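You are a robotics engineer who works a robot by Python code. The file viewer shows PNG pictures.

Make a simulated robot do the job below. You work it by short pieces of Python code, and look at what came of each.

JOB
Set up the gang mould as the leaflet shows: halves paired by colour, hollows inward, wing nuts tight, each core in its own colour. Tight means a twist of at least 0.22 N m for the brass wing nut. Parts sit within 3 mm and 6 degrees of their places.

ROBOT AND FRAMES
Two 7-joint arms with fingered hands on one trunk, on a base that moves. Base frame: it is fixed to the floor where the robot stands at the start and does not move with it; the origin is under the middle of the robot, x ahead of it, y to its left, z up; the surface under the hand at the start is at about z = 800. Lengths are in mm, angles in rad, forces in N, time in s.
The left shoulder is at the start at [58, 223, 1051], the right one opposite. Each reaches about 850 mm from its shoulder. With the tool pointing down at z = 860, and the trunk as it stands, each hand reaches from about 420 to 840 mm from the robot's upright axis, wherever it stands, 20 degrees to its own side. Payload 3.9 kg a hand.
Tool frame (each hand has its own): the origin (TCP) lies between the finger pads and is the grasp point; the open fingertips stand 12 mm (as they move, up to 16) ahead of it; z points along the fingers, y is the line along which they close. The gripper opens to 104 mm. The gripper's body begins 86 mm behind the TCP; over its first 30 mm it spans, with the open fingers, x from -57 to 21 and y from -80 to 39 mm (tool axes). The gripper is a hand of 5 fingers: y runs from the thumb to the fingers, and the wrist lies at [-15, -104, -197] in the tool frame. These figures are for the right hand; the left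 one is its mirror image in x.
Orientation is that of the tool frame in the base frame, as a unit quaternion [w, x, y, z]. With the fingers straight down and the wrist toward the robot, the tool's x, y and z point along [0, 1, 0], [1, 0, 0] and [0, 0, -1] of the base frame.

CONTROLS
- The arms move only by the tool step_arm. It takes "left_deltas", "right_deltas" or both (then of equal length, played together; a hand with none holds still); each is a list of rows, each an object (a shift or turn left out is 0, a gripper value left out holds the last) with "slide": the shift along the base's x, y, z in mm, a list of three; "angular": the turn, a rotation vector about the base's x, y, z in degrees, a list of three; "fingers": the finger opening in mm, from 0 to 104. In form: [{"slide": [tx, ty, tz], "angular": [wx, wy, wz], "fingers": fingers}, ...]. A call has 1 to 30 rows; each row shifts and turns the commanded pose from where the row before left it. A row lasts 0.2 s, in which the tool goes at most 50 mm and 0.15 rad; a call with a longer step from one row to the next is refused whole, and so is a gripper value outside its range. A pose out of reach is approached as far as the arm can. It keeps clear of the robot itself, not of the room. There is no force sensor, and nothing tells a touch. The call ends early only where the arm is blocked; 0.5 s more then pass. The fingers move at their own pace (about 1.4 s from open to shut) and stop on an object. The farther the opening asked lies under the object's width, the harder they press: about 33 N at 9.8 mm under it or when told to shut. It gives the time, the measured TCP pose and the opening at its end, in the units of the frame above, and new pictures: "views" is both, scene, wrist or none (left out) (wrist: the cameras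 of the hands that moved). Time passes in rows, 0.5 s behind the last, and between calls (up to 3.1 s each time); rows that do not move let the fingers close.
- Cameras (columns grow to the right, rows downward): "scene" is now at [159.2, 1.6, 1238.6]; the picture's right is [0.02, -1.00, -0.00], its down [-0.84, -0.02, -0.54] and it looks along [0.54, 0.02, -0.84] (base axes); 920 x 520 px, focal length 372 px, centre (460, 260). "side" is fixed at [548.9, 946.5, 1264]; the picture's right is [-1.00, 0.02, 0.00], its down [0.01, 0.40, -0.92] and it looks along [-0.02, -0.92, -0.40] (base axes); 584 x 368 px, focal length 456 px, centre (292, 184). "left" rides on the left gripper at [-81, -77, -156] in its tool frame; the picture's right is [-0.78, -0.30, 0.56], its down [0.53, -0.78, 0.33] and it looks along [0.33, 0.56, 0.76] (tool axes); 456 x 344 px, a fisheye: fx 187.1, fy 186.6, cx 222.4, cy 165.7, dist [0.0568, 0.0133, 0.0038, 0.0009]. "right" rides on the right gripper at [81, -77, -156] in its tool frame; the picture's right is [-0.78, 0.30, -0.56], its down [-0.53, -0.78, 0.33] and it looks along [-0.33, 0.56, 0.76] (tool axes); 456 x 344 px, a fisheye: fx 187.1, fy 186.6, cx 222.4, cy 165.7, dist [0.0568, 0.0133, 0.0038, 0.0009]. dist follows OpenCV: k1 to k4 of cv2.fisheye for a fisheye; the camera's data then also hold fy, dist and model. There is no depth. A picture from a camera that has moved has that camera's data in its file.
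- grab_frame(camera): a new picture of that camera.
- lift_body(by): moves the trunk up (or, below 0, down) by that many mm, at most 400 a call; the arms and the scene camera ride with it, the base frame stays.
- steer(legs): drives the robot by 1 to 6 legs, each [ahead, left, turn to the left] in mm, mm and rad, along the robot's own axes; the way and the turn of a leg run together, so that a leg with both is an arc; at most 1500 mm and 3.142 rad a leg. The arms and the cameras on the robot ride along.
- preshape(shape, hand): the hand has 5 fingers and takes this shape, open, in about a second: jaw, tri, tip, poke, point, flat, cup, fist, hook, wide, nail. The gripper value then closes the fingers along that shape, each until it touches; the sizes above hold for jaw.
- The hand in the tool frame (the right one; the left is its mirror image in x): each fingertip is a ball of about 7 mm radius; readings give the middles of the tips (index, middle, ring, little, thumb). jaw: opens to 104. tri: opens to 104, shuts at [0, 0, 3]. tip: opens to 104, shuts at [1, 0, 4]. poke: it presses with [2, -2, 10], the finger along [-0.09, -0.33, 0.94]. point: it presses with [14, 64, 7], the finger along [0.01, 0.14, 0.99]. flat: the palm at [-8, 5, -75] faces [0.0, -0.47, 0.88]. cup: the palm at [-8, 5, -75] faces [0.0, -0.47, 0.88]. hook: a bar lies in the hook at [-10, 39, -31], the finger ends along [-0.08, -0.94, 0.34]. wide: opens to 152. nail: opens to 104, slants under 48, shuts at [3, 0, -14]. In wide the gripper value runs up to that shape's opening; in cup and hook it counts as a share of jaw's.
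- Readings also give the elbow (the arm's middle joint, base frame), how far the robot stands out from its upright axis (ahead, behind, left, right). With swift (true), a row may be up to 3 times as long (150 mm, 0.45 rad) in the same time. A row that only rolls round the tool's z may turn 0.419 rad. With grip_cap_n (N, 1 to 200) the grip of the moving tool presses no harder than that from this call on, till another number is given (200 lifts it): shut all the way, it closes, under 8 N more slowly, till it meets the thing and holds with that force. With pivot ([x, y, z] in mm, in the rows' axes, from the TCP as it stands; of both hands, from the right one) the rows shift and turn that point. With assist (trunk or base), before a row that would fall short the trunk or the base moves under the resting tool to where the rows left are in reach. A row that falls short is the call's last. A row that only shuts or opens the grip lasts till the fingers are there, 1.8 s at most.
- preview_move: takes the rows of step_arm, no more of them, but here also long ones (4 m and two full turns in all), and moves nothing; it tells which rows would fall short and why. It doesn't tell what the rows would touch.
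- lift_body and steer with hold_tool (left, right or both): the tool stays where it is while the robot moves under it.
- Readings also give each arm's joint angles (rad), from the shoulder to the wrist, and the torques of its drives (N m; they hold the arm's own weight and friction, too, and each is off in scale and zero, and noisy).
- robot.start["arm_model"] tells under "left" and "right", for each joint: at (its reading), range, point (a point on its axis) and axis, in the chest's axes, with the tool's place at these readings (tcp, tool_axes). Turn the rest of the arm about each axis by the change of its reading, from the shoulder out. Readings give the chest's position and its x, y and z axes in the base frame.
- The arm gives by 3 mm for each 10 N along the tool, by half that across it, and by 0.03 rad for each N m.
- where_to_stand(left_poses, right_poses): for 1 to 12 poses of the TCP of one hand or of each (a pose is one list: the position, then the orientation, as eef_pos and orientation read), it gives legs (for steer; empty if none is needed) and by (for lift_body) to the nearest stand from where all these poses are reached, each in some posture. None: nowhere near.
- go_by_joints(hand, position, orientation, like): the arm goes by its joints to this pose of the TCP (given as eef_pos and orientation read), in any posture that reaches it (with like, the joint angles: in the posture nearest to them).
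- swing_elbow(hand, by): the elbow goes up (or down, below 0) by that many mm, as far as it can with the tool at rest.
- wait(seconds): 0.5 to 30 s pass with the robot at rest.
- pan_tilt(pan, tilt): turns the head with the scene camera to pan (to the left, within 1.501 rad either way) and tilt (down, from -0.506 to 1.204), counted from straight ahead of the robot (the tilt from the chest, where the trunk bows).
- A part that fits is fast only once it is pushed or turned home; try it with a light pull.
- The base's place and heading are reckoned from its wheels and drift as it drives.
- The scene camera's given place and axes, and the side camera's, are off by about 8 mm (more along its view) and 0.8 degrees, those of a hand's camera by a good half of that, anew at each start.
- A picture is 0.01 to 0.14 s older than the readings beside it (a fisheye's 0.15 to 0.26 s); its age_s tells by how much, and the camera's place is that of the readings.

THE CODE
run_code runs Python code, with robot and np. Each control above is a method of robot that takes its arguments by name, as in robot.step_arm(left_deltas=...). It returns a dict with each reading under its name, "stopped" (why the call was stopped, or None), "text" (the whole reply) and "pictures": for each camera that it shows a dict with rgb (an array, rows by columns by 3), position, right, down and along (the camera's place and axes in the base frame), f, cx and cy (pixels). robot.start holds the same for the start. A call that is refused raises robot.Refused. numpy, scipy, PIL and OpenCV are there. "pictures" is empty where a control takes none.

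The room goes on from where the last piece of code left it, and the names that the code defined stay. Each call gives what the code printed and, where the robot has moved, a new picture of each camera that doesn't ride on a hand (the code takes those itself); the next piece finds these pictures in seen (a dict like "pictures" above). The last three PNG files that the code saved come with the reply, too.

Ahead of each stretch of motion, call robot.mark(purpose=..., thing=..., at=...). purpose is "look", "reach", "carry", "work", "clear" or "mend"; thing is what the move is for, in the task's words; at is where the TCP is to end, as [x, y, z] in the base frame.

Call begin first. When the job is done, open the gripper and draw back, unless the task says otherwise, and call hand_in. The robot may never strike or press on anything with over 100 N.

Request:
begin()

```text
The code runs in /workdir/runs/start0.
time_s: 0.0
left_eef_pos: [554.1, 210.8, 1047.4]
left_orientation: [0.0, 0.708, 0.707, 0.0]
left_width: 103.5
left_shape: jaw
left_fingertips: [[-6.3, 57.7, 2.5], [11.6, 58.9, 4.3], [27.9, 59.7, -0.3], [42.5, 57.5, -19.8], [-0.1, -59.4, 1.8]]
left_joint angles: [1.553, 0.567, -0.613, 1.745, 0.908, -2.012, 0.684]
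left_joint torques: [16.22, 0.88, 3.83, 1.86, -0.25, 0.44, 0.14]
left_elbow: [337.8, 390.0, 1014.7]
right_eef_pos: [380.9, -214.9, 1087.1]
right_orientation: [-0.001, 0.707, 0.707, 0.0]
right_width: 103.6
right_shape: jaw
right_fingertips: [[6.7, 57.8, 2.7], [-10.5, 59.1, 3.5], [-27.9, 59.3, -0.4], [-43.0, 57.1, -19.3], [0.5, -59.4, 1.8]]
right_joint angles: [1.969, 0.929, -0.86, 2.211, 1.588, -2.011, 1.199]
right_joint torques: [9.24, -1.41, 4.95, -2.63, -0.67, 0.37, 0.01]
right_elbow: [256.6, -475.8, 1108.1]
trunk travel left (down, up): [-175.0, 216.0]
robot x, y, heading: [0.6, 1.9, 0.001]
stands out: [630.0, 424.0, 468.0, 552.0]
chest position: [21.1, -1.1, 1056.3]
chest axes: [[0.9857, 0.0001, -0.1684], [0.0, 1.0, 0.0003], [0.1684, -0.0003, 0.9857]]
head pan, tilt: [0.023, 0.831]
at 0 s; pictures: scene, side
```

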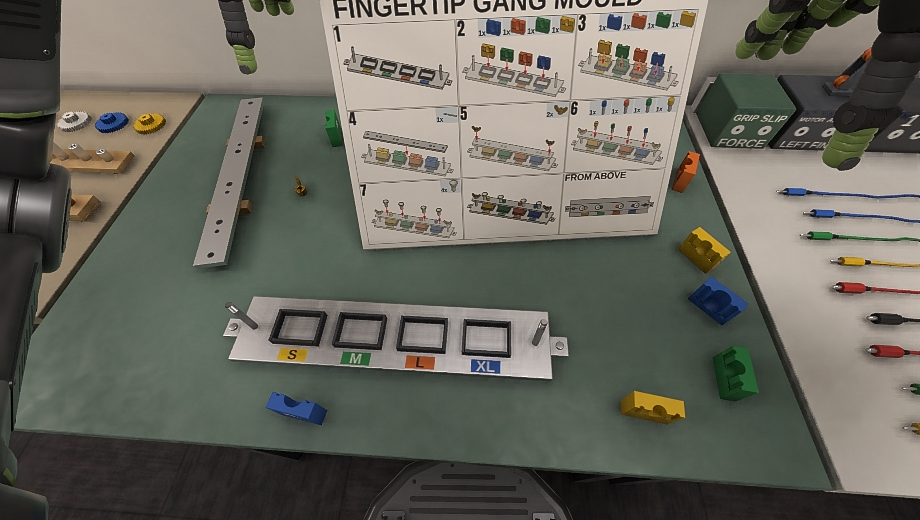

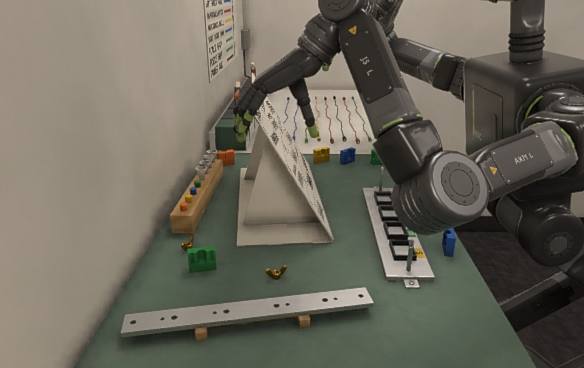

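```python
from PIL import Image
import cv2, json
print(robot.start.keys())
P=robot.start['pictures']
print(P.keys())
for k,v in P.items():
    print(k,{a:(b if a!='rgb' else b.shape) for a,b in v.items()})
def crop(pic,box,s,name):
    im=Image.fromarray(pic['rgb'] if isinstance(pic,dict) else pic).crop(box)
    im=im.resize((int(im.width*s),int(im.height*s)),Image.LANCZOS); im.save(name)
crop(P['scene'],(320,0,720,260),4,'a.png')
crop(P['side'],(100,60,480,360),4,'b.png')
print(json.dumps(robot.start['arm_model'],default=lambda o:np.asarray(o).tolist()))
print(robot.start['text'])
```

```text
dict_keys(['stopped', 'text', 'time_s', 'left_eef_pos', 'left_orientation', 'left_width', 'left_shape', 'left_fingertips', 'left_joint angles', 'left_joint torques', 'left_elbow', 'right_eef_pos', 'right_orientation', 'right_width', 'right_shape', 'right_fingertips', 'right_joint angles', 'right_joint torques', 'right_elbow', 'trunk travel left (down, up)', 'robot x, y, heading', 'stands out', 'chest position', 'chest axes', 'head pan, tilt', 'pictures', 'arm_model'])
dict_keys(['scene', 'right', 'left', 'side'])
scene {'position': array([ 159.2,    1.6, 1238.6]), 'right': array([ 0.0225, -0.9997, -0.0041]), 'down': array([-0.8408, -0.0167, -0.5411]), 'along': array([ 0.5409,  0.0156, -0.841 ]), 'f': 371.6, 'cx': 460.0, 'cy': 260.0, 'age_s': 0.029, 'rgb': (520, 920, 3)}
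right {'position': array([ 304.6, -133.9, 1242.7]), 'right': array([ 0.2956, -0.7772,  0.5555]), 'down': array([-0.7783, -0.5331, -0.3319]), 'along': array([ 0.5541, -0.3342, -0.7624]), 'f': 187.1, 'cx': 222.4, 'cy': 165.7, 'fy': 186.6, 'dist': array([0.0568, 0.0133, 0.0038, 0.0009]), 'model': 'fisheye', 'age_s': 0.227, 'rgb': (344, 456, 3)}
left {'position': array([ 477.9,  130.6, 1202.2]), 'right': array([-0.2958, -0.7756, -0.5576]), 'down': array([-0.7778,  0.5344, -0.3307]), 'along': array([ 0.5545,  0.3359, -0.7613]), 'f': 187.1, 'cx': 222.4, 'cy': 165.7, 'fy': 186.6, 'dist': array([0.0568, 0.0133, 0.0038, 0.0009]), 'model': 'fisheye', 'age_s': 0.182, 'rgb': (344, 456, 3)}
side {'position': array([ 548.9,  946.5, 1264. ]), 'right': array([-0.9998,  0.018 ,  0.    ]), 'down': array([ 0.0071,  0.3951, -0.9186]), 'along': array([-0.0165, -0.9184, -0.3952]), 'f': 456.5, 'cx': 292.0, 'cy': 184.0, 'age_s': 0.079, 'rgb': (368, 584, 3)}
{"left": {"at": [1.55387, 0.56758, -0.61313, 1.74568, 0.90775, -2.01219, 0.68469], "range": [[-1.15192, 2.96706], [-0.40143, 2.56563], [-2.56563, 2.56563], [0.03491, 2.51327], [-2.86234, 2.86234], [-2.00713, 2.00713], [-3.00197, 3.00197]], "point": [[37.9, 153.8, 0.3], [37.9, 223.4, 0.3], [120.8, 276.2, -0.9], [320.6, 389.8, 12.4], [354.7, 343.4, 92.6], [389.7, 225.9, 257.8], [429.7, 225.9, 220.0]], "axis": [[0.0, -1.0, 0.0003], [0.0151, 0.0003, 0.9999], [-0.8431, -0.5376, 0.0129], [0.4309, -0.6898, -0.5818], [-0.17, 0.5712, -0.803], [-0.4333, -0.7752, -0.4597], [-0.7277, -0.0001, 0.6859]], "slides": [false, false, false, false, false, false, false], "tcp": [525.9, 210.9, 80.9], "tool_axes": [[-0.0007, 1.0, -0.0006], [0.9857, 0.0008, 0.1683], [0.1683, -0.0005, -0.9857]]}, "right": {"at": [1.96891, 0.92886, -0.86097, 2.21063, 1.58842, -2.01114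, 1.19869], "range": [[-1.15192, 2.96706], [-0.40143, 2.56563], [-2.56563, 2.56563], [0.03491, 2.51327], [-2.86234, 2.86234], [-2.00713, 2.00713], [-3.00197, 3.00197]], "point": [[37.9, -153.2, 0.4], [37.9, -222.7, 0.4], [92.1, -301.5, 23.4], [224.7, -476.0, 93.6], [229.0, -401.9, 158.8], [211.8, -228.6, 268.2], [251.8, -228.7, 230.5]], "axis": [[0.0, -1.0, 0.0003], [0.3895, -0.0003, -0.921], [0.5514, -0.8009, 0.2334], [-0.7762, -0.3901, 0.4954], [-0.084, 0.8427, 0.5318], [0.6385, -0.3642, 0.678], [0.7279, -0.0005, -0.6857]], "slides": [false, false, false, false, false, false, false], "tcp": [348.0, -213.7, 91.4], "tool_axes": [[0.0008, 1.0, 0.0002], [0.9857, -0.0009, 0.1686], [0.1686, 0.0, -0.9857]]}}
time_s: 0.0
left_eef_pos: [554.1, 210.8, 1047.4]
left_orientation: [0.0, 0.708, 0.707, 0.0]
left_width: 103.5
left_shape: jaw
left_fingertips: [[-6.3, 57.7, 2.5], [11.6, 58.9, 4.3], [27.9, 59.7, -0.3], [42.5, 57.5, -19.8], [-0.1, -59.4, 1.8]]
left_joint angles: [1.553, 0.567, -0.613, 1.745, 0.908, -2.012, 0.684]
left_joint torques: [16.22, 0.88, 3.83, 1.86, -0.25, 0.44, 0.14]
left_elbow: [337.8, 390.0, 1014.7]
right_eef_pos: [380.9, -214.9, 1087.1]
right_orientation: [-0.001, 0.707, 0.707, 0.0]
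right_width: 103.6
right_shape: jaw
right_fingertips: [[6.7, 57.8, 2.7], [-10.5, 59.1, 3.5], [-27.9, 59.3, -0.4], [-43.0, 57.1, -19.3], [0.5, -59.4, 1.8]]
right_joint angles: [1.969, 0.929, -0.86, 2.211, 1.588, -2.011, 1.199]
right_joint torques: [9.24, -1.41, 4.95, -2.63, -0.67, 0.37, 0.01]
right_elbow: [256.6, -475.8, 1108.1]
trunk travel left (down, up): [-175.0, 216.0]
robot x, y, heading: [0.6, 1.9, 0.001]
stands out: [630.0, 424.0, 468.0, 552.0]
chest position: [21.1, -1.1, 1056.3]
chest axes: [[0.9857, 0.0001, -0.1684], [0.0, 1.0, 0.0003], [0.1684, -0.0003, 0.9857]]
head pan, tilt: [0.023, 0.831]
at 0 s; pictures: a.png, b.png
```

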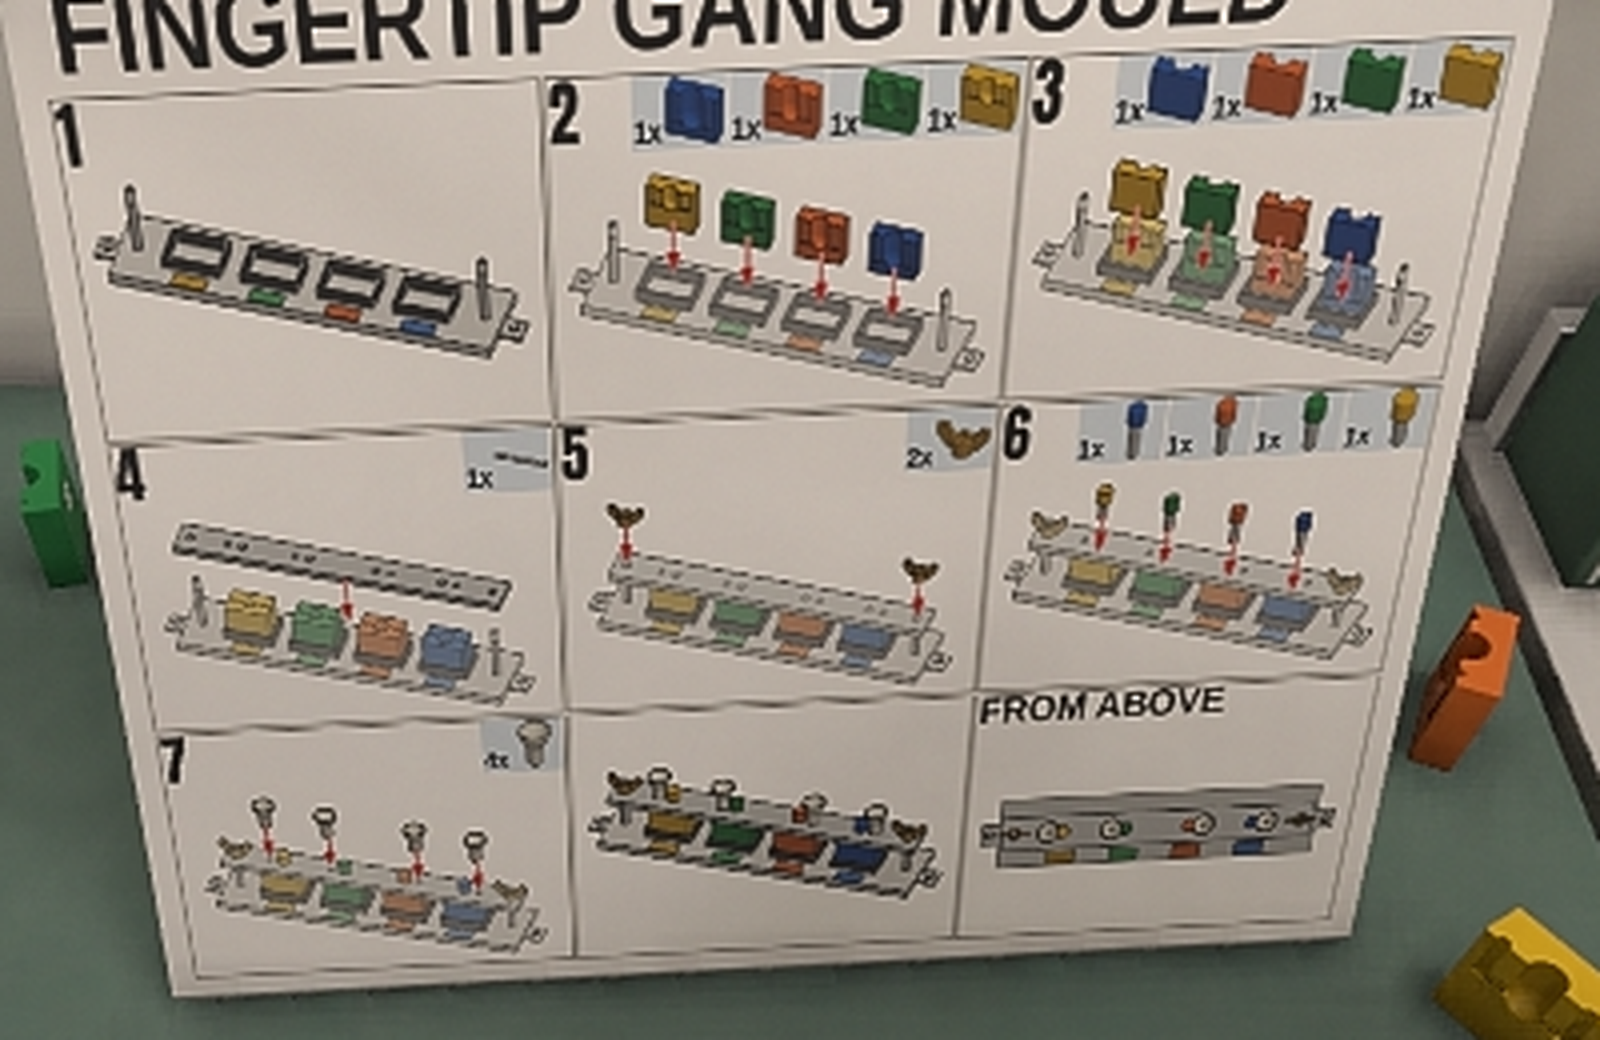

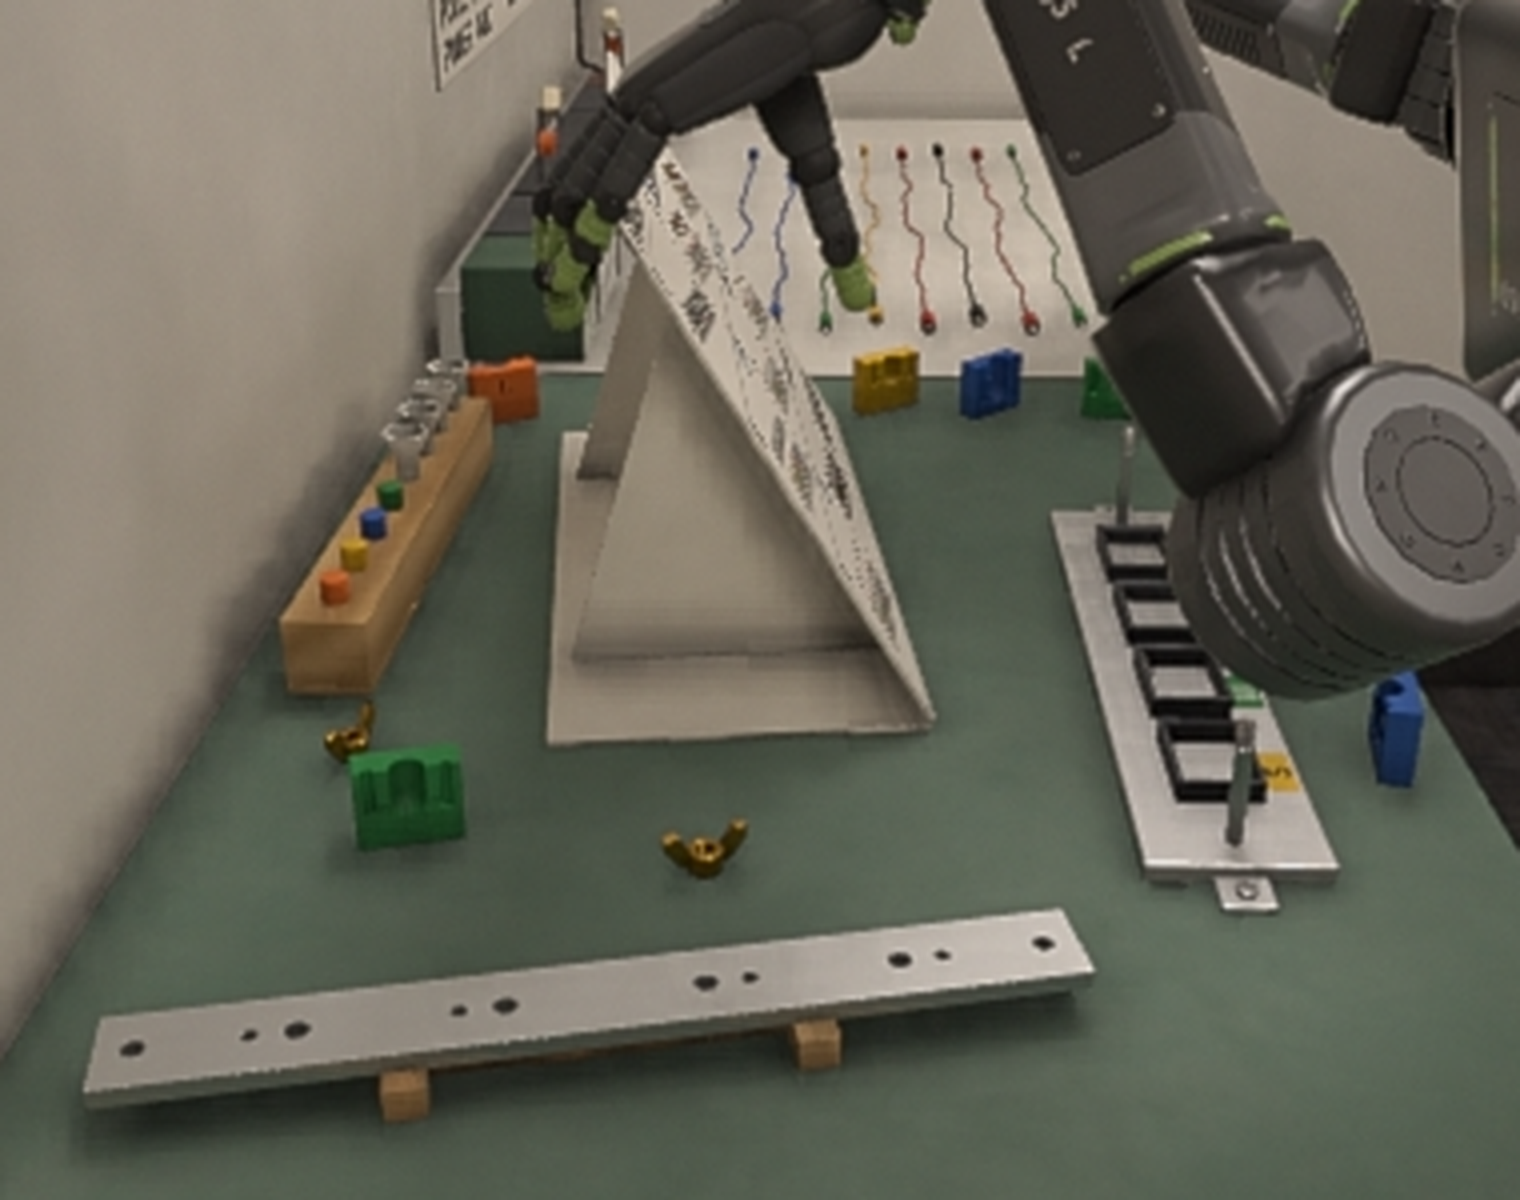

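```python
crop(P['left'],(0,0,456,344),3,'a.png')
crop(P['right'],(0,0,456,344),3,'b.png')
crop(P['scene'],(180,200,800,460),2.6,'c.png')
```

```text
at 0 s; pictures: a.png, b.png, c.png
```

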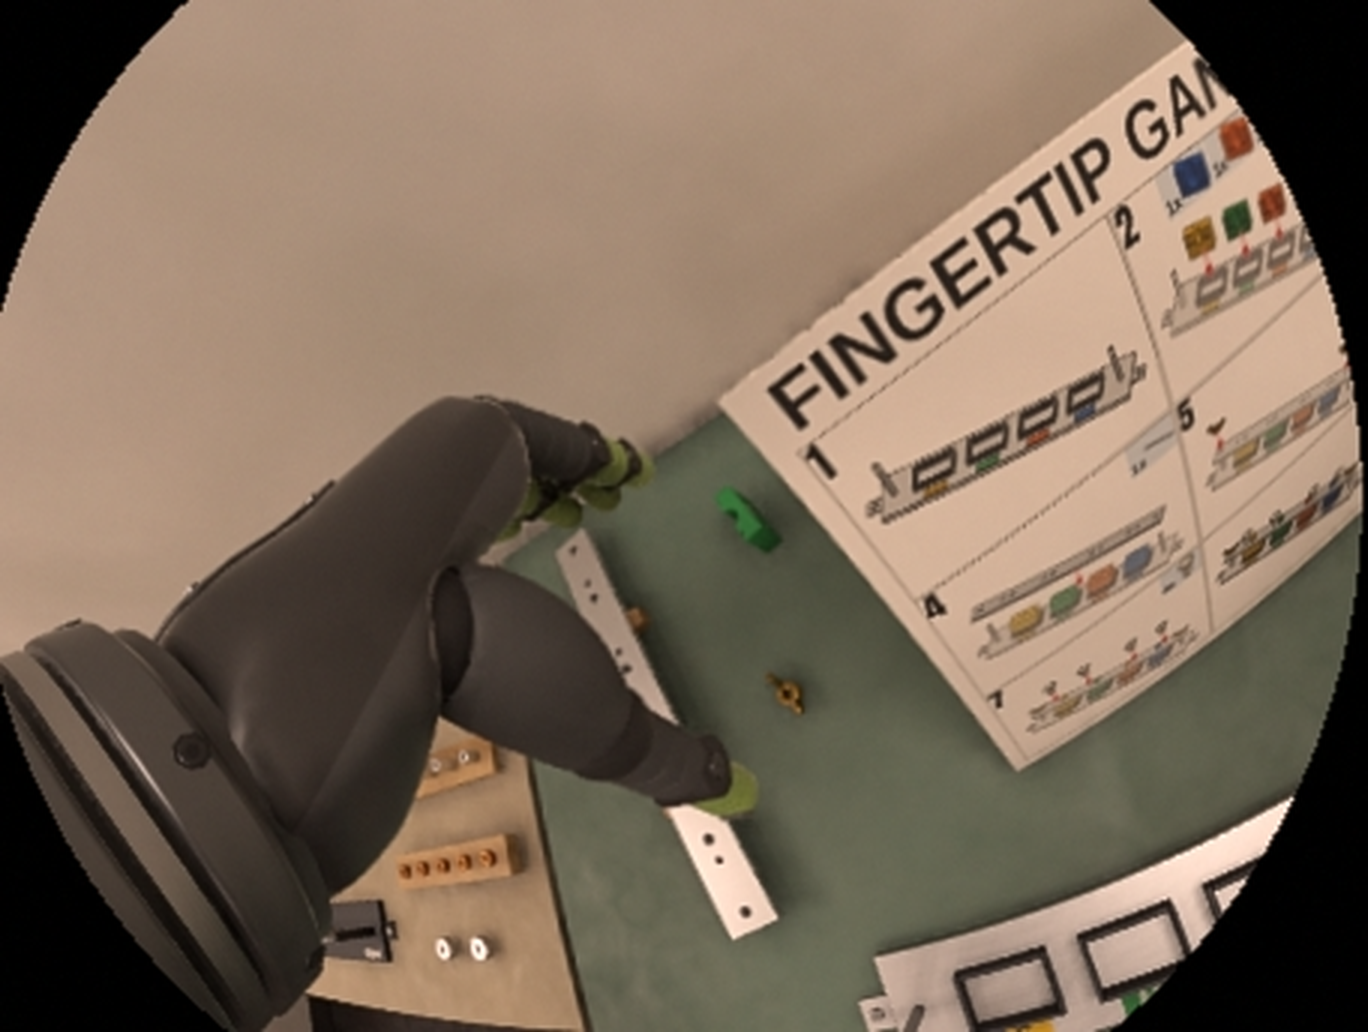

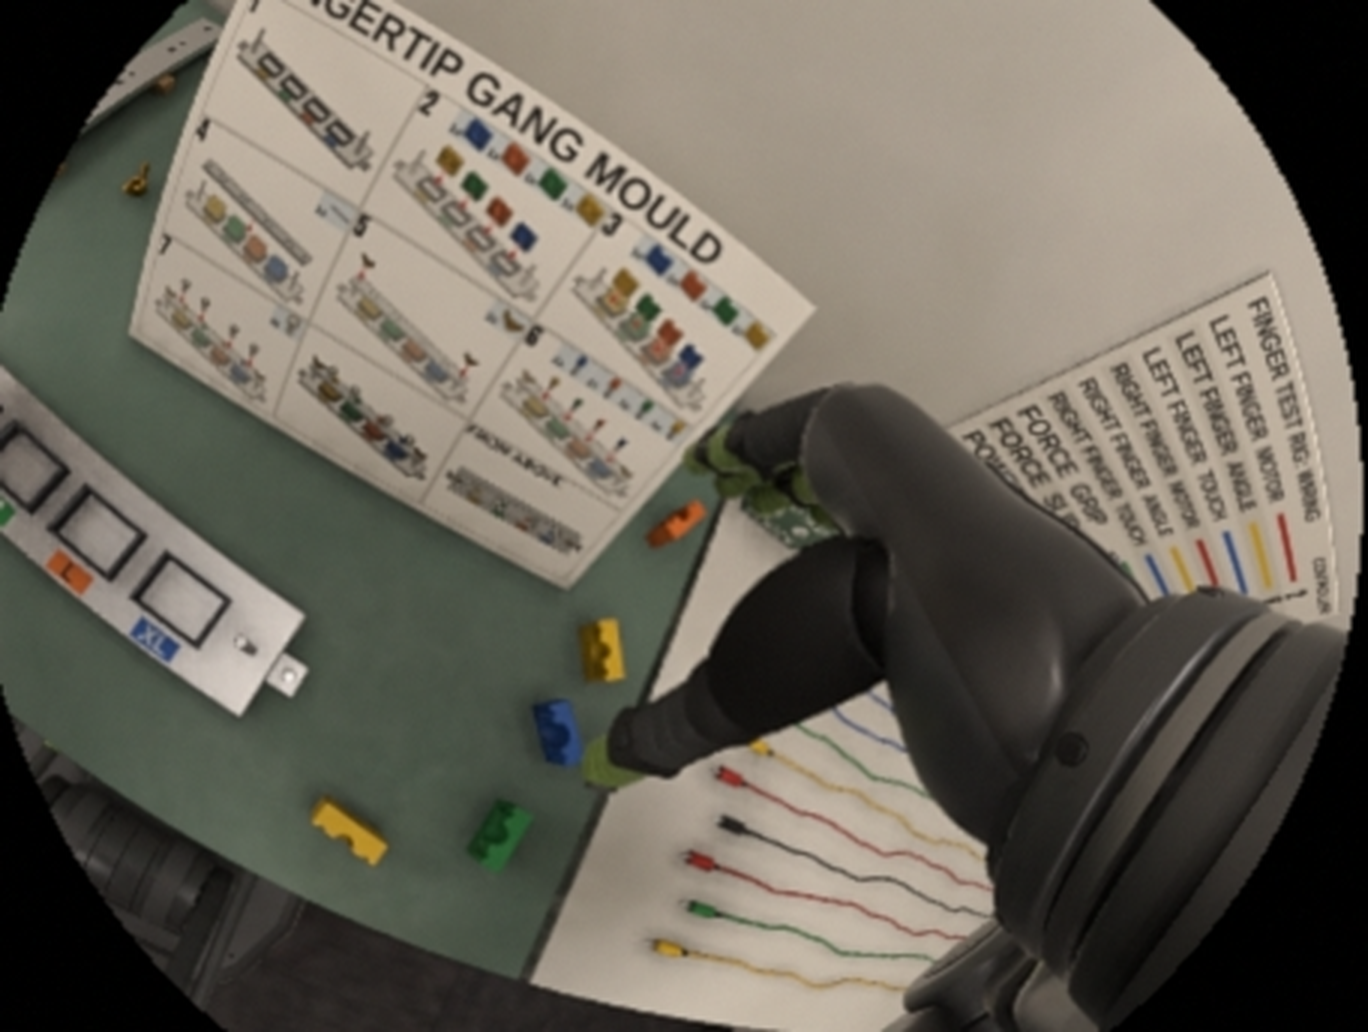

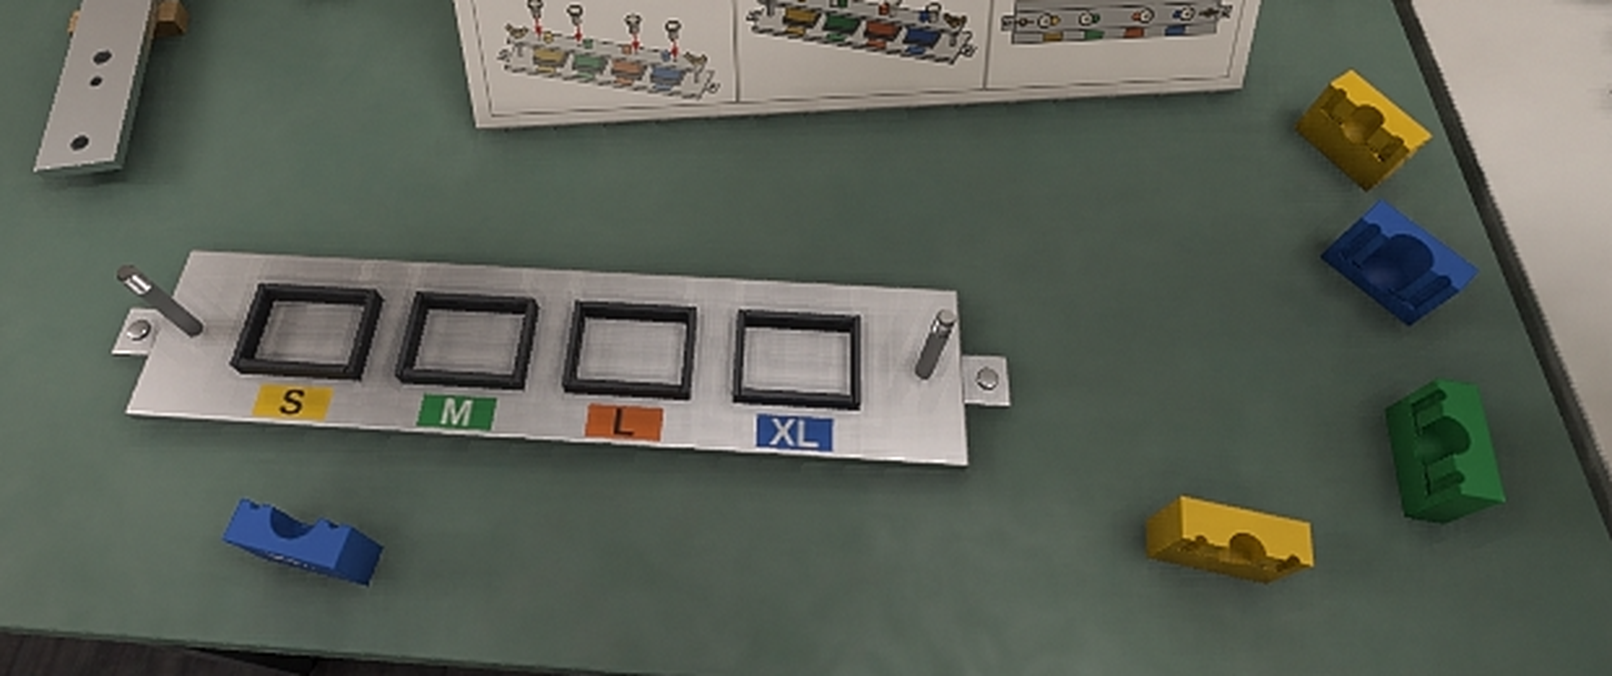

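```python
from scipy.spatial.transform import Rotation as Rot
from scipy.optimize import least_squares
np.set_printoptions(precision=2,suppress=True,linewidth=160)
def camR(c):
    R=np.stack([c['right'],c['down'],c['along']],1).astype(float)
    u,s,vt=np.linalg.svd(R); return u@vt
def proj(c,X):
    X=np.atleast_2d(np.asarray(X,float)); p=(X-c['position'])@camR(c)
    if c.get('model')=='fisheye':
        r=np.hypot(p[:,0],p[:,1])+1e-12; th=np.arctan2(r,p[:,2]); k=c['dist']
        td=th*(1+k[0]*th**2+k[1]*th**4+k[2]*th**6+k[3]*th**8)
        return np.stack([c['cx']+c['f']*td*p[:,0]/r,c['cy']+c['fy']*td*p[:,1]/r],1)
    return np.stack([c['cx']+c['f']*p[:,0]/p[:,2],c['cy']+c['f']*p[:,1]/p[:,2]],1)
def ray(c,uv):
    u,v=uv
    if c.get('model')=='fisheye':
        x=(u-c['cx'])/c['f']; y=(v-c['cy'])/c['fy']; td=np.hypot(x,y)+1e-12; th=td; k=c['dist']
        for i in range(30): th=td/(1+k[0]*th**2+k[1]*th**4+k[2]*th**6+k[3]*th**8)
        d=np.array([np.sin(th)*x/td,np.sin(th)*y/td,np.cos(th)])
    else:
        d=np.array([(u-c['cx'])/c['f'],(v-c['cy'])/c['f'],1.]); d/=np.linalg.norm(d)
    return camR(c)@d
def onz(c,uv,z):
    d=ray(c,uv); return c['position']+d*(z-c['position'][2])/d[2]
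def tri(*obs):
    A=np.zeros((3,3));b=np.zeros(3)
    for c,uv in obs:
        d=ray(c,uv);M=np.eye(3)-np.outer(d,d);A+=M;b+=M@c['position']
    X=np.linalg.solve(A,b); return X,[np.round(proj(c,X)[0]-uv,1) for c,uv in obs]
S0=P['scene'];D0=P['side']
for n,uv in dict(plateFL=(229,358),plateFR=(552,378),plateBL=(254,297),plateBR=(548,312),studL=(255,328),studR=(535,345),blueF=(300,415),yelF=(645,412),grnR=(730,380),bluR=(710,305),yelR=(698,255),orR=(680,185),grnL=(337,140),nut=(301,190),barN=(210,265),barF=(250,99),leafL=(363,249),leafR=(658,234),edgeL=(15,430),edgeR=(835,490),wallL=(205,94)).items():
    print(n,onz(S0,uv,800))
for n,uv in dict(nut=(276,277),nut2=(187,249),grn=(202,270),orange=(226,165),yel=(321,162),blu=(347,163),rackA=(171,232),rackB=(192,232),rackC=(223,176),leafA=(237,245),leafB=(333,242),leafC=(241,168),wall=(130,270)).items():
    print(n,onz(D0,uv,800))
print(tri((S0,(229,305)),(D0,(411,241))))
print(tri((S0,(544,321)),(D0,(382,167))))
print(tri((S0,(363,249)),(D0,(333,241))))
print(tri((S0,(301,188)),(D0,(276.5,274))))
print(tri((S0,(210.5,255)),(D0,(361,295.6))))
```

```text
plateFL [295.62 284.44 800.  ]
plateFR [ 280.1  -101.02  800.  ]
plateBL [377.72 280.79 800.  ]
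plateBR [ 364.03 -105.21  800.  ]
studL [334.42 265.44 800.  ]
studR [319.59 -84.7  800.  ]
blueF [233.54 182.45 800.  ]
yelF [ 244.98 -199.89  800.  ]
grnR [ 282.21 -306.76  800.  ]
bluR [ 378.3  -316.29  800.  ]
yelR [ 456.36 -325.91  800.  ]
orR [ 591.66 -340.65  800.  ]
grnL [690.21 233.75 800.  ]
nut [569.46 267.23 800.  ]
barN [426.07 358.49 800.  ]
barF [807.04 428.31 800.  ]
leafL [457.27 149.1  800.  ]
leafR [ 492.36 -279.4   800.  ]
edgeL [211.53 489.41 800.  ]
edgeR [ 175.25 -371.44  800.  ]
wallL [821.8  523.06 800.  ]
nut [564.81 278.32 800.  ]
nut2 [738.09 182.27 800.  ]
grn [697.46 254.43 800.  ]
orange [ 714.95 -272.12  800.  ]
yel [ 442.62 -291.57  800.  ]
blu [ 368.38 -282.03  800.  ]
rackA [784.07 114.64 800.  ]
rackB [740.67 115.42 800.  ]
rackC [ 713.5  -189.46  800.  ]
leafA [642.87 169.06 800.  ]
leafB [453.35 160.97 800.  ]
leafC [ 670.25 -247.78  800.  ]
wall [826.23 252.11 800.  ]
(array([333.57, 265.83, 863.32]), [array([-1.2,  1.7]), array([-1.2, -0.4])])
(array([316.83, -81.08, 867.79]), [array([-1.6,  4.2]), array([-1.7, -1.1])])
(array([454.93, 150.4 , 798.16]), [array([-0.9,  2.1]), array([-1.3, -0.9])])
(array([567.14, 267.38, 801.72]), [array([-0.9,  2.3]), array([-1.7, -1.4])])
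(array([430.54, 351.94, 815.33]), [array([-0.9,  1.4]), array([-1.2, -0.6])])
at 0 s; pictures: none, as the robot has not moved
```

```python
import time
def grab(cam,n=4):
    ims=[]
    for i in range(n):
        r=robot.grab_frame(camera=cam); c=r['pictures'][cam]; ims.append(c['rgb'].astype(np.float32))
    c=dict(c); c['flt']=np.mean(ims,0); c['rgb']=np.clip(c['flt']+.5,0,255).astype(np.uint8); c['read']={k:v for k,v in r.items() if k not in('pictures','text')}
    return c
t=time.time()
S0=grab('scene',6); D0=grab('side',6); L0=grab('left',4); R0=grab('right',4)
print(time.time()-t, S0['read'])
def zoom(c,box,s,name=None,pts=None,lines=None,grid=10,gain=1.0,gamma=1.0):
    x0,y0,x1,y1=[int(round(b)) for b in box]
    im=c['flt'] if 'flt' in c else c['rgb'].astype(np.float32)
    M=np.array([[s,0,-x0*s+(s-1)/2],[0,s,-y0*s+(s-1)/2]],float)
    o=cv2.warpAffine(im,M,(int((x1-x0)*s),int((y1-y0)*s)),flags=cv2.INTER_CUBIC)
    o=np.clip(255*(np.clip(o*gain,0,255)/255)**gamma,0,255).astype(np.uint8).copy()
    T=lambda p:(int(round(((p[0]-x0)*s)*16)),int(round(((p[1]-y0)*s)*16)))   # continuous coords: pixel i spans i..i+1
    if grid:
        for x in range((x0//grid+1)*grid,x1,grid):
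            cv2.line(o,(int((x-x0)*s),0),(int((x-x0)*s),8),(255,255,0),1); cv2.putText(o,str(x),(int((x-x0)*s)-12,20),0,0.4,(255,255,0),1)
        for y in range((y0//grid+1)*grid,y1,grid):
            cv2.line(o,(0,int((y-y0)*s)),(8,int((y-y0)*s)),(255,255,0),1); cv2.putText(o,str(y),(10,int((y-y0)*s)+4),0,0.4,(255,255,0),1)
    if lines is not None:
        for l in lines:
            for a,b in zip(l[:-1],l[1:]): cv2.line(o,T(a),T(b),(255,0,255),1,cv2.LINE_AA,4)
    if pts is not None:
        for p in pts: cv2.circle(o,T(p),40,(255,0,0),1,cv2.LINE_AA,4)
    if name: Image.fromarray(o).save(name)
    return o
zoom(S0,(215,285,405,385),8,'a.png')
zoom(S0,(390,295,580,395),8,'b.png')
zoom(S0,(610,215,770,435),6,'c.png',gamma=0.7)
```

```text
10.023841857910156 {'stopped': None, 'taken': ''}
at 0 s; pictures: a.png, b.png, c.png
```

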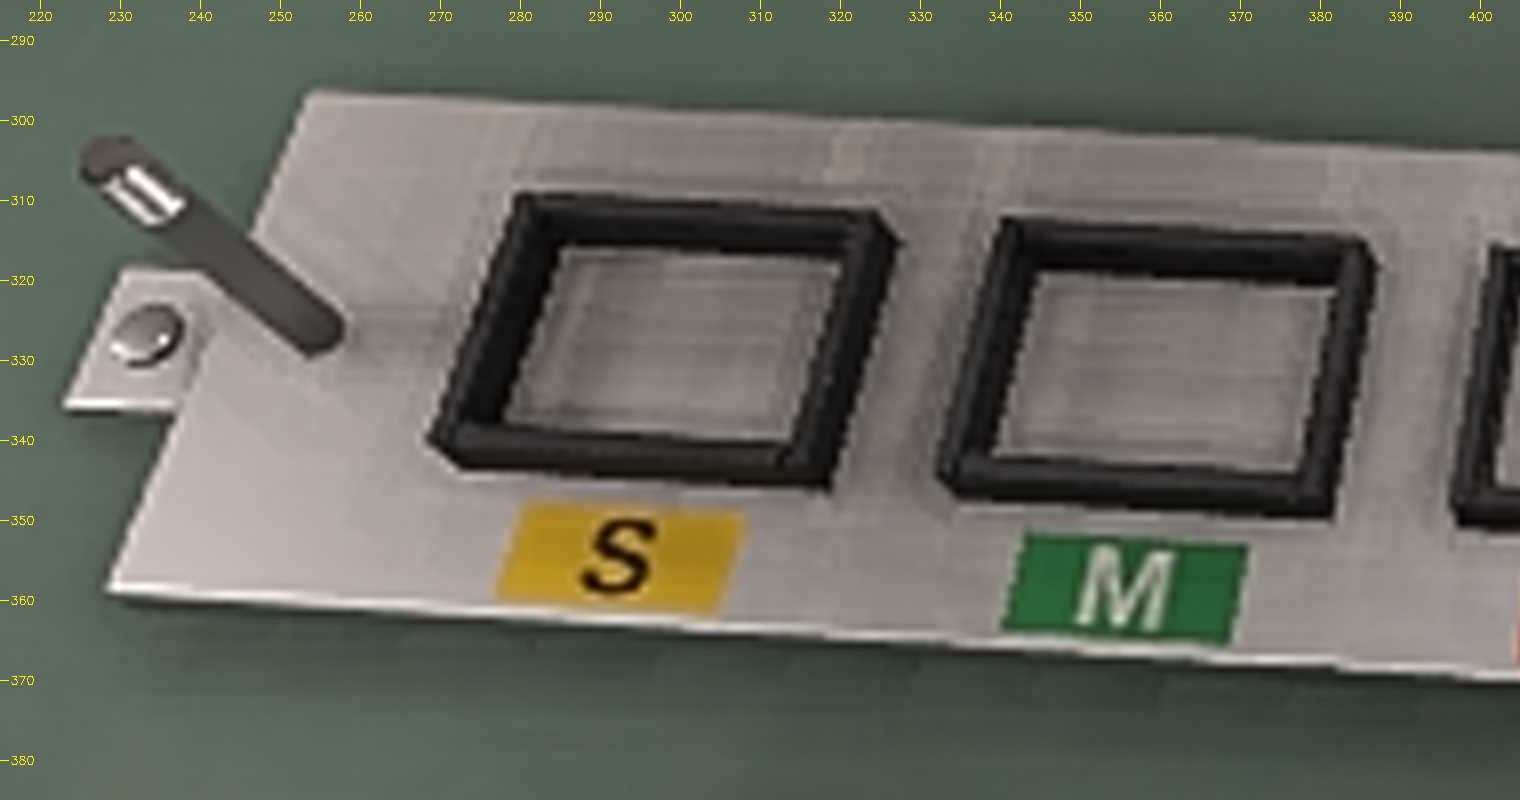

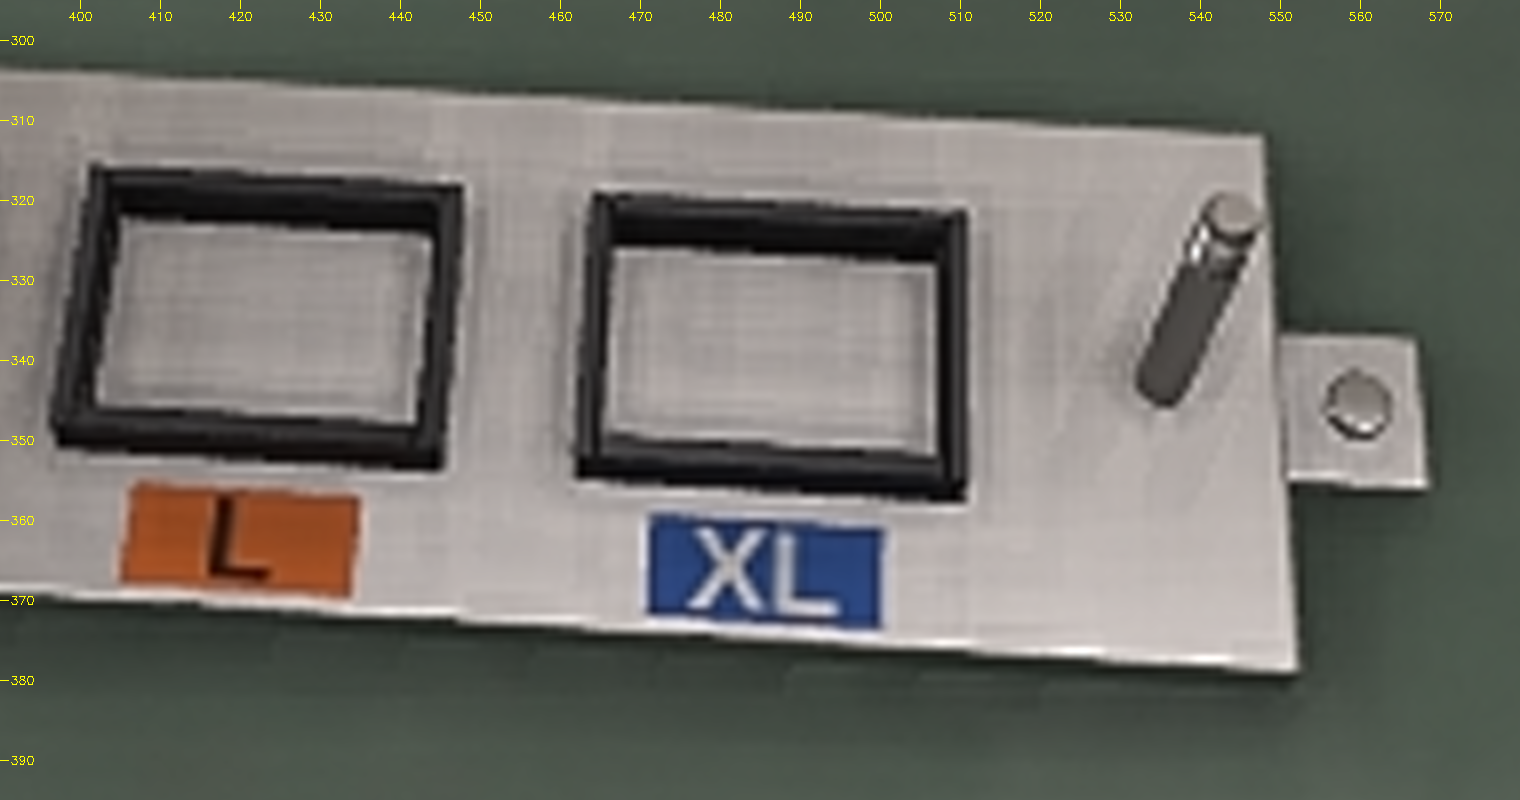

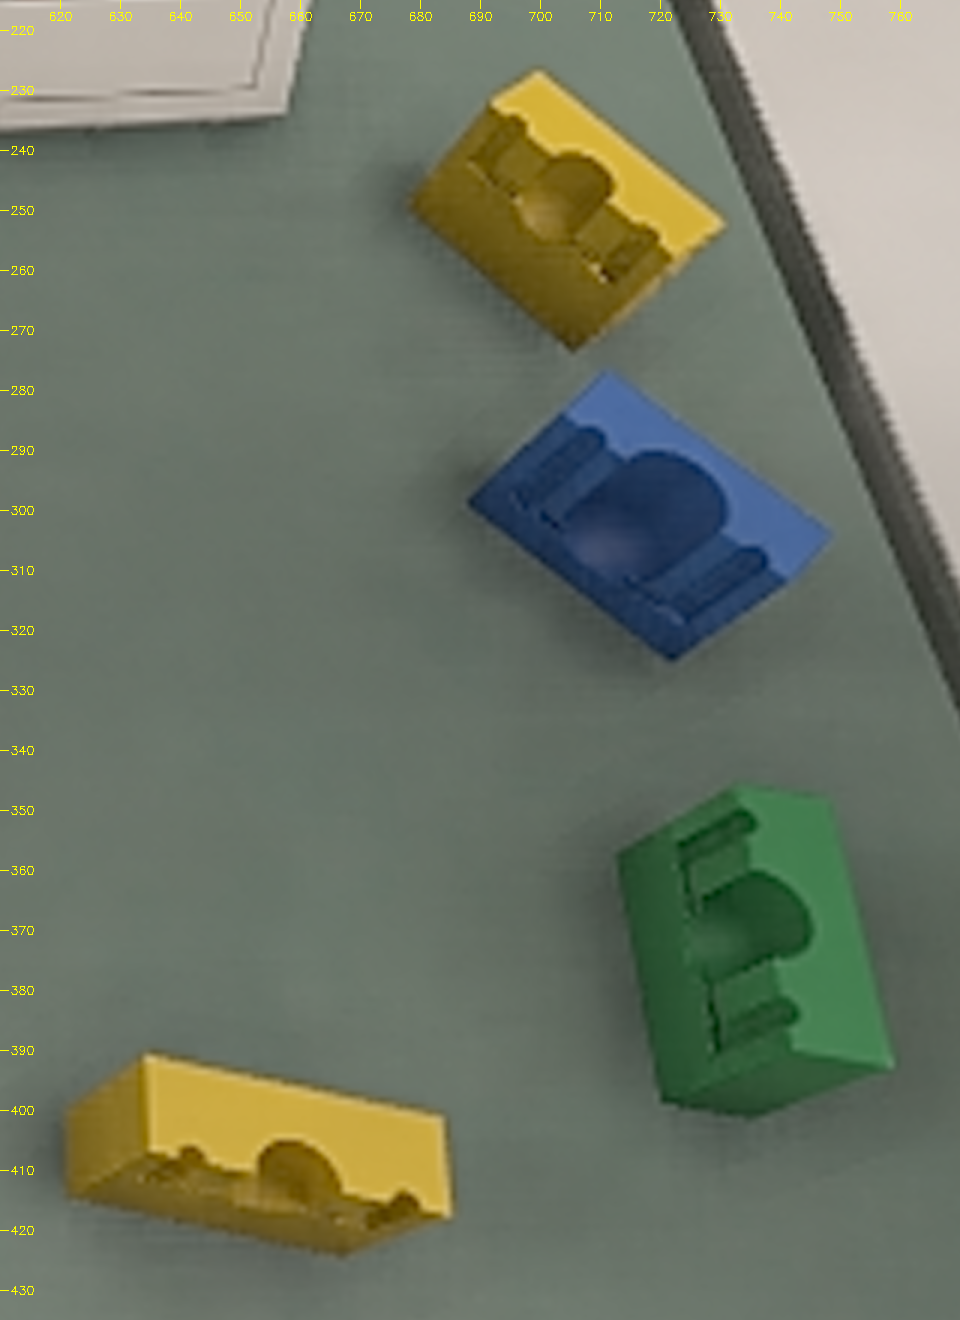

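```python
# corner picks (scene, continuous px). local frame: n = hollow normal, a = z x n ; corners (sn,sa,top)
picks={
'yelF':[((-1,-1,1),(634,390.5)),((-1,1,1),(683.8,400.8)),((1,1,1),(685.3,417.8)),((1,-1,1),(634.7,407)),((-1,-1,0),(621,401)),((1,-1,0),(621.3,414.3)),((1,1,0),(667.5,424.3))],
'grnR':[((1,-1,1),(733,345.5)),((-1,-1,1),(748,348)),((-1,1,1),(759,392.7)),((1,1,1),(743,389.7)),((1,-1,0),(712.7,357.5)),((1,1,0),(720.3,398.5)),((-1,1,0),(735,401.3))],
'bluR':[((-1,-1,1),(711,276.5)),((-1,1,1),(749,303.8)),((1,1,1),(741.3,311.5)),((1,-1,1),(703.3,284)),((1,-1,0),(687.7,298.5)),((1,1,0),(722,325.3))],
'yelR':[((-1,-1,1),(699.8,226.5)),((-1,1,1),(731,252.3)),((1,1,1),(722.5,258)),((1,-1,1),(691.3,232)),((1,-1,0),(677.8,249)),((1,1,0),(705.7,274))]}
def hcorner(p,s,dims,z0=800):
    x,y,th=p; n=np.array([np.cos(th),np.sin(th),0]); a=np.array([-np.sin(th),np.cos(th),0])
    return np.array([x,y,z0+dims[2]*s[2]])+n*s[0]*dims[0]/2+a*s[1]*dims[1]/2
def res(v):
    r=[]
    for i,(k,pp) in enumerate(picks.items()):
        for s,uv in pp: r+=list(proj(S0,hcorner(v[3+3*i:6+3*i],s,v[:3]))[0]-uv)
    return r
v0=[18,50,38,245,-200,2.9,282,-307,1.4,378,-316,2.4,456,-326,2.3]
o=least_squares(res,v0);print(o.x[:3],np.std(o.fun))
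for i,k in enumerate(picks):print(k,o.x[3+3*i:5+3*i],np.degrees(o.x[5+3*i]))
AM=robot.start['arm_model']
def fk(h,q,full=False):
    m=AM[h];R=np.eye(3);t=np.zeros(3);pts=[];axs=[]
    for i in range(7):
        p=np.array(m['point'][i]);a=np.array(m['axis'][i]);a=a/np.linalg.norm(a)
        pts.append(R@p+t);axs.append(R@a)
        Ri=Rot.from_rotvec(a*(q[i]-m['at'][i])).as_matrix()
        t=t+R@(p-Ri@p);R=R@Ri
    X=R@np.array(m['tcp'])+t; A=R@np.array(m['tool_axes']).T
    return (X,A,np.array(pts),np.array(axs)) if full else (X,A)
st=robot.start
Cp=np.array(st['chest position']);Ca=np.array(st['chest axes']).T
for h in('left','right'):
    X,A,pts,axs=fk(h,st[h+'_joint angles'],True);print(h,Cp+Ca@X,st[h+'_eef_pos']);print((pts@Ca.T+Cp)); print('j7 axis in tool',A.T@axs[6],'wrist in tool',A.T@(pts[5]-X))
zoom(S0,(255,380,340,435),10,'a.png',gamma=0.7)
zoom(S0,(660,140,715,200),12,'b.png',gamma=0.7)
zoom(D0,(160,135,260,280),7,'c.png',gamma=0.8)
```

```text
[15.97 48.68 39.59] 0.3328307039025798
yelF [ 245.15 -198.28] 169.5241053036408
grnR [ 283.88 -300.03] 80.79083277589555
bluR [ 374.07 -311.75] 130.8752811324559
yelR [ 450.44 -319.88] 122.86744107587961
left [ 553.18  209.62 1047.09] [554.1, 210.8, 1047.4]
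[[  58.51  152.7  1050.26]
 [  58.51  222.3  1050.28]
 [ 140.04  275.06 1035.08]
 [ 339.27  388.57 1014.39]
 [ 386.47  342.17 1087.65]
 [ 448.98  224.69 1244.53]
 [ 481.98  224.66 1200.49]]
j7 axis in tool [-0.  -0.6 -0.8] wrist in tool [  14.99 -104.47 -197.3 ]
right [ 379.51 -214.78 1088.01] [380.9, -214.9, 1087.1]
[[  58.53 -154.3  1050.27]
 [  58.53 -223.8  1050.25]
 [ 115.81 -302.61 1063.77]
 [ 258.3  -477.14 1110.6 ]
 [ 273.43 -403.08 1174.21]
 [ 274.75 -229.85 1285.05]
 [ 307.89 -229.91 1241.2 ]]
j7 axis in tool [-0.   0.6  0.8] wrist in tool [ -14.97 -104.43 -197.24]
at 0 s; pictures: a.png, b.png, c.png
```

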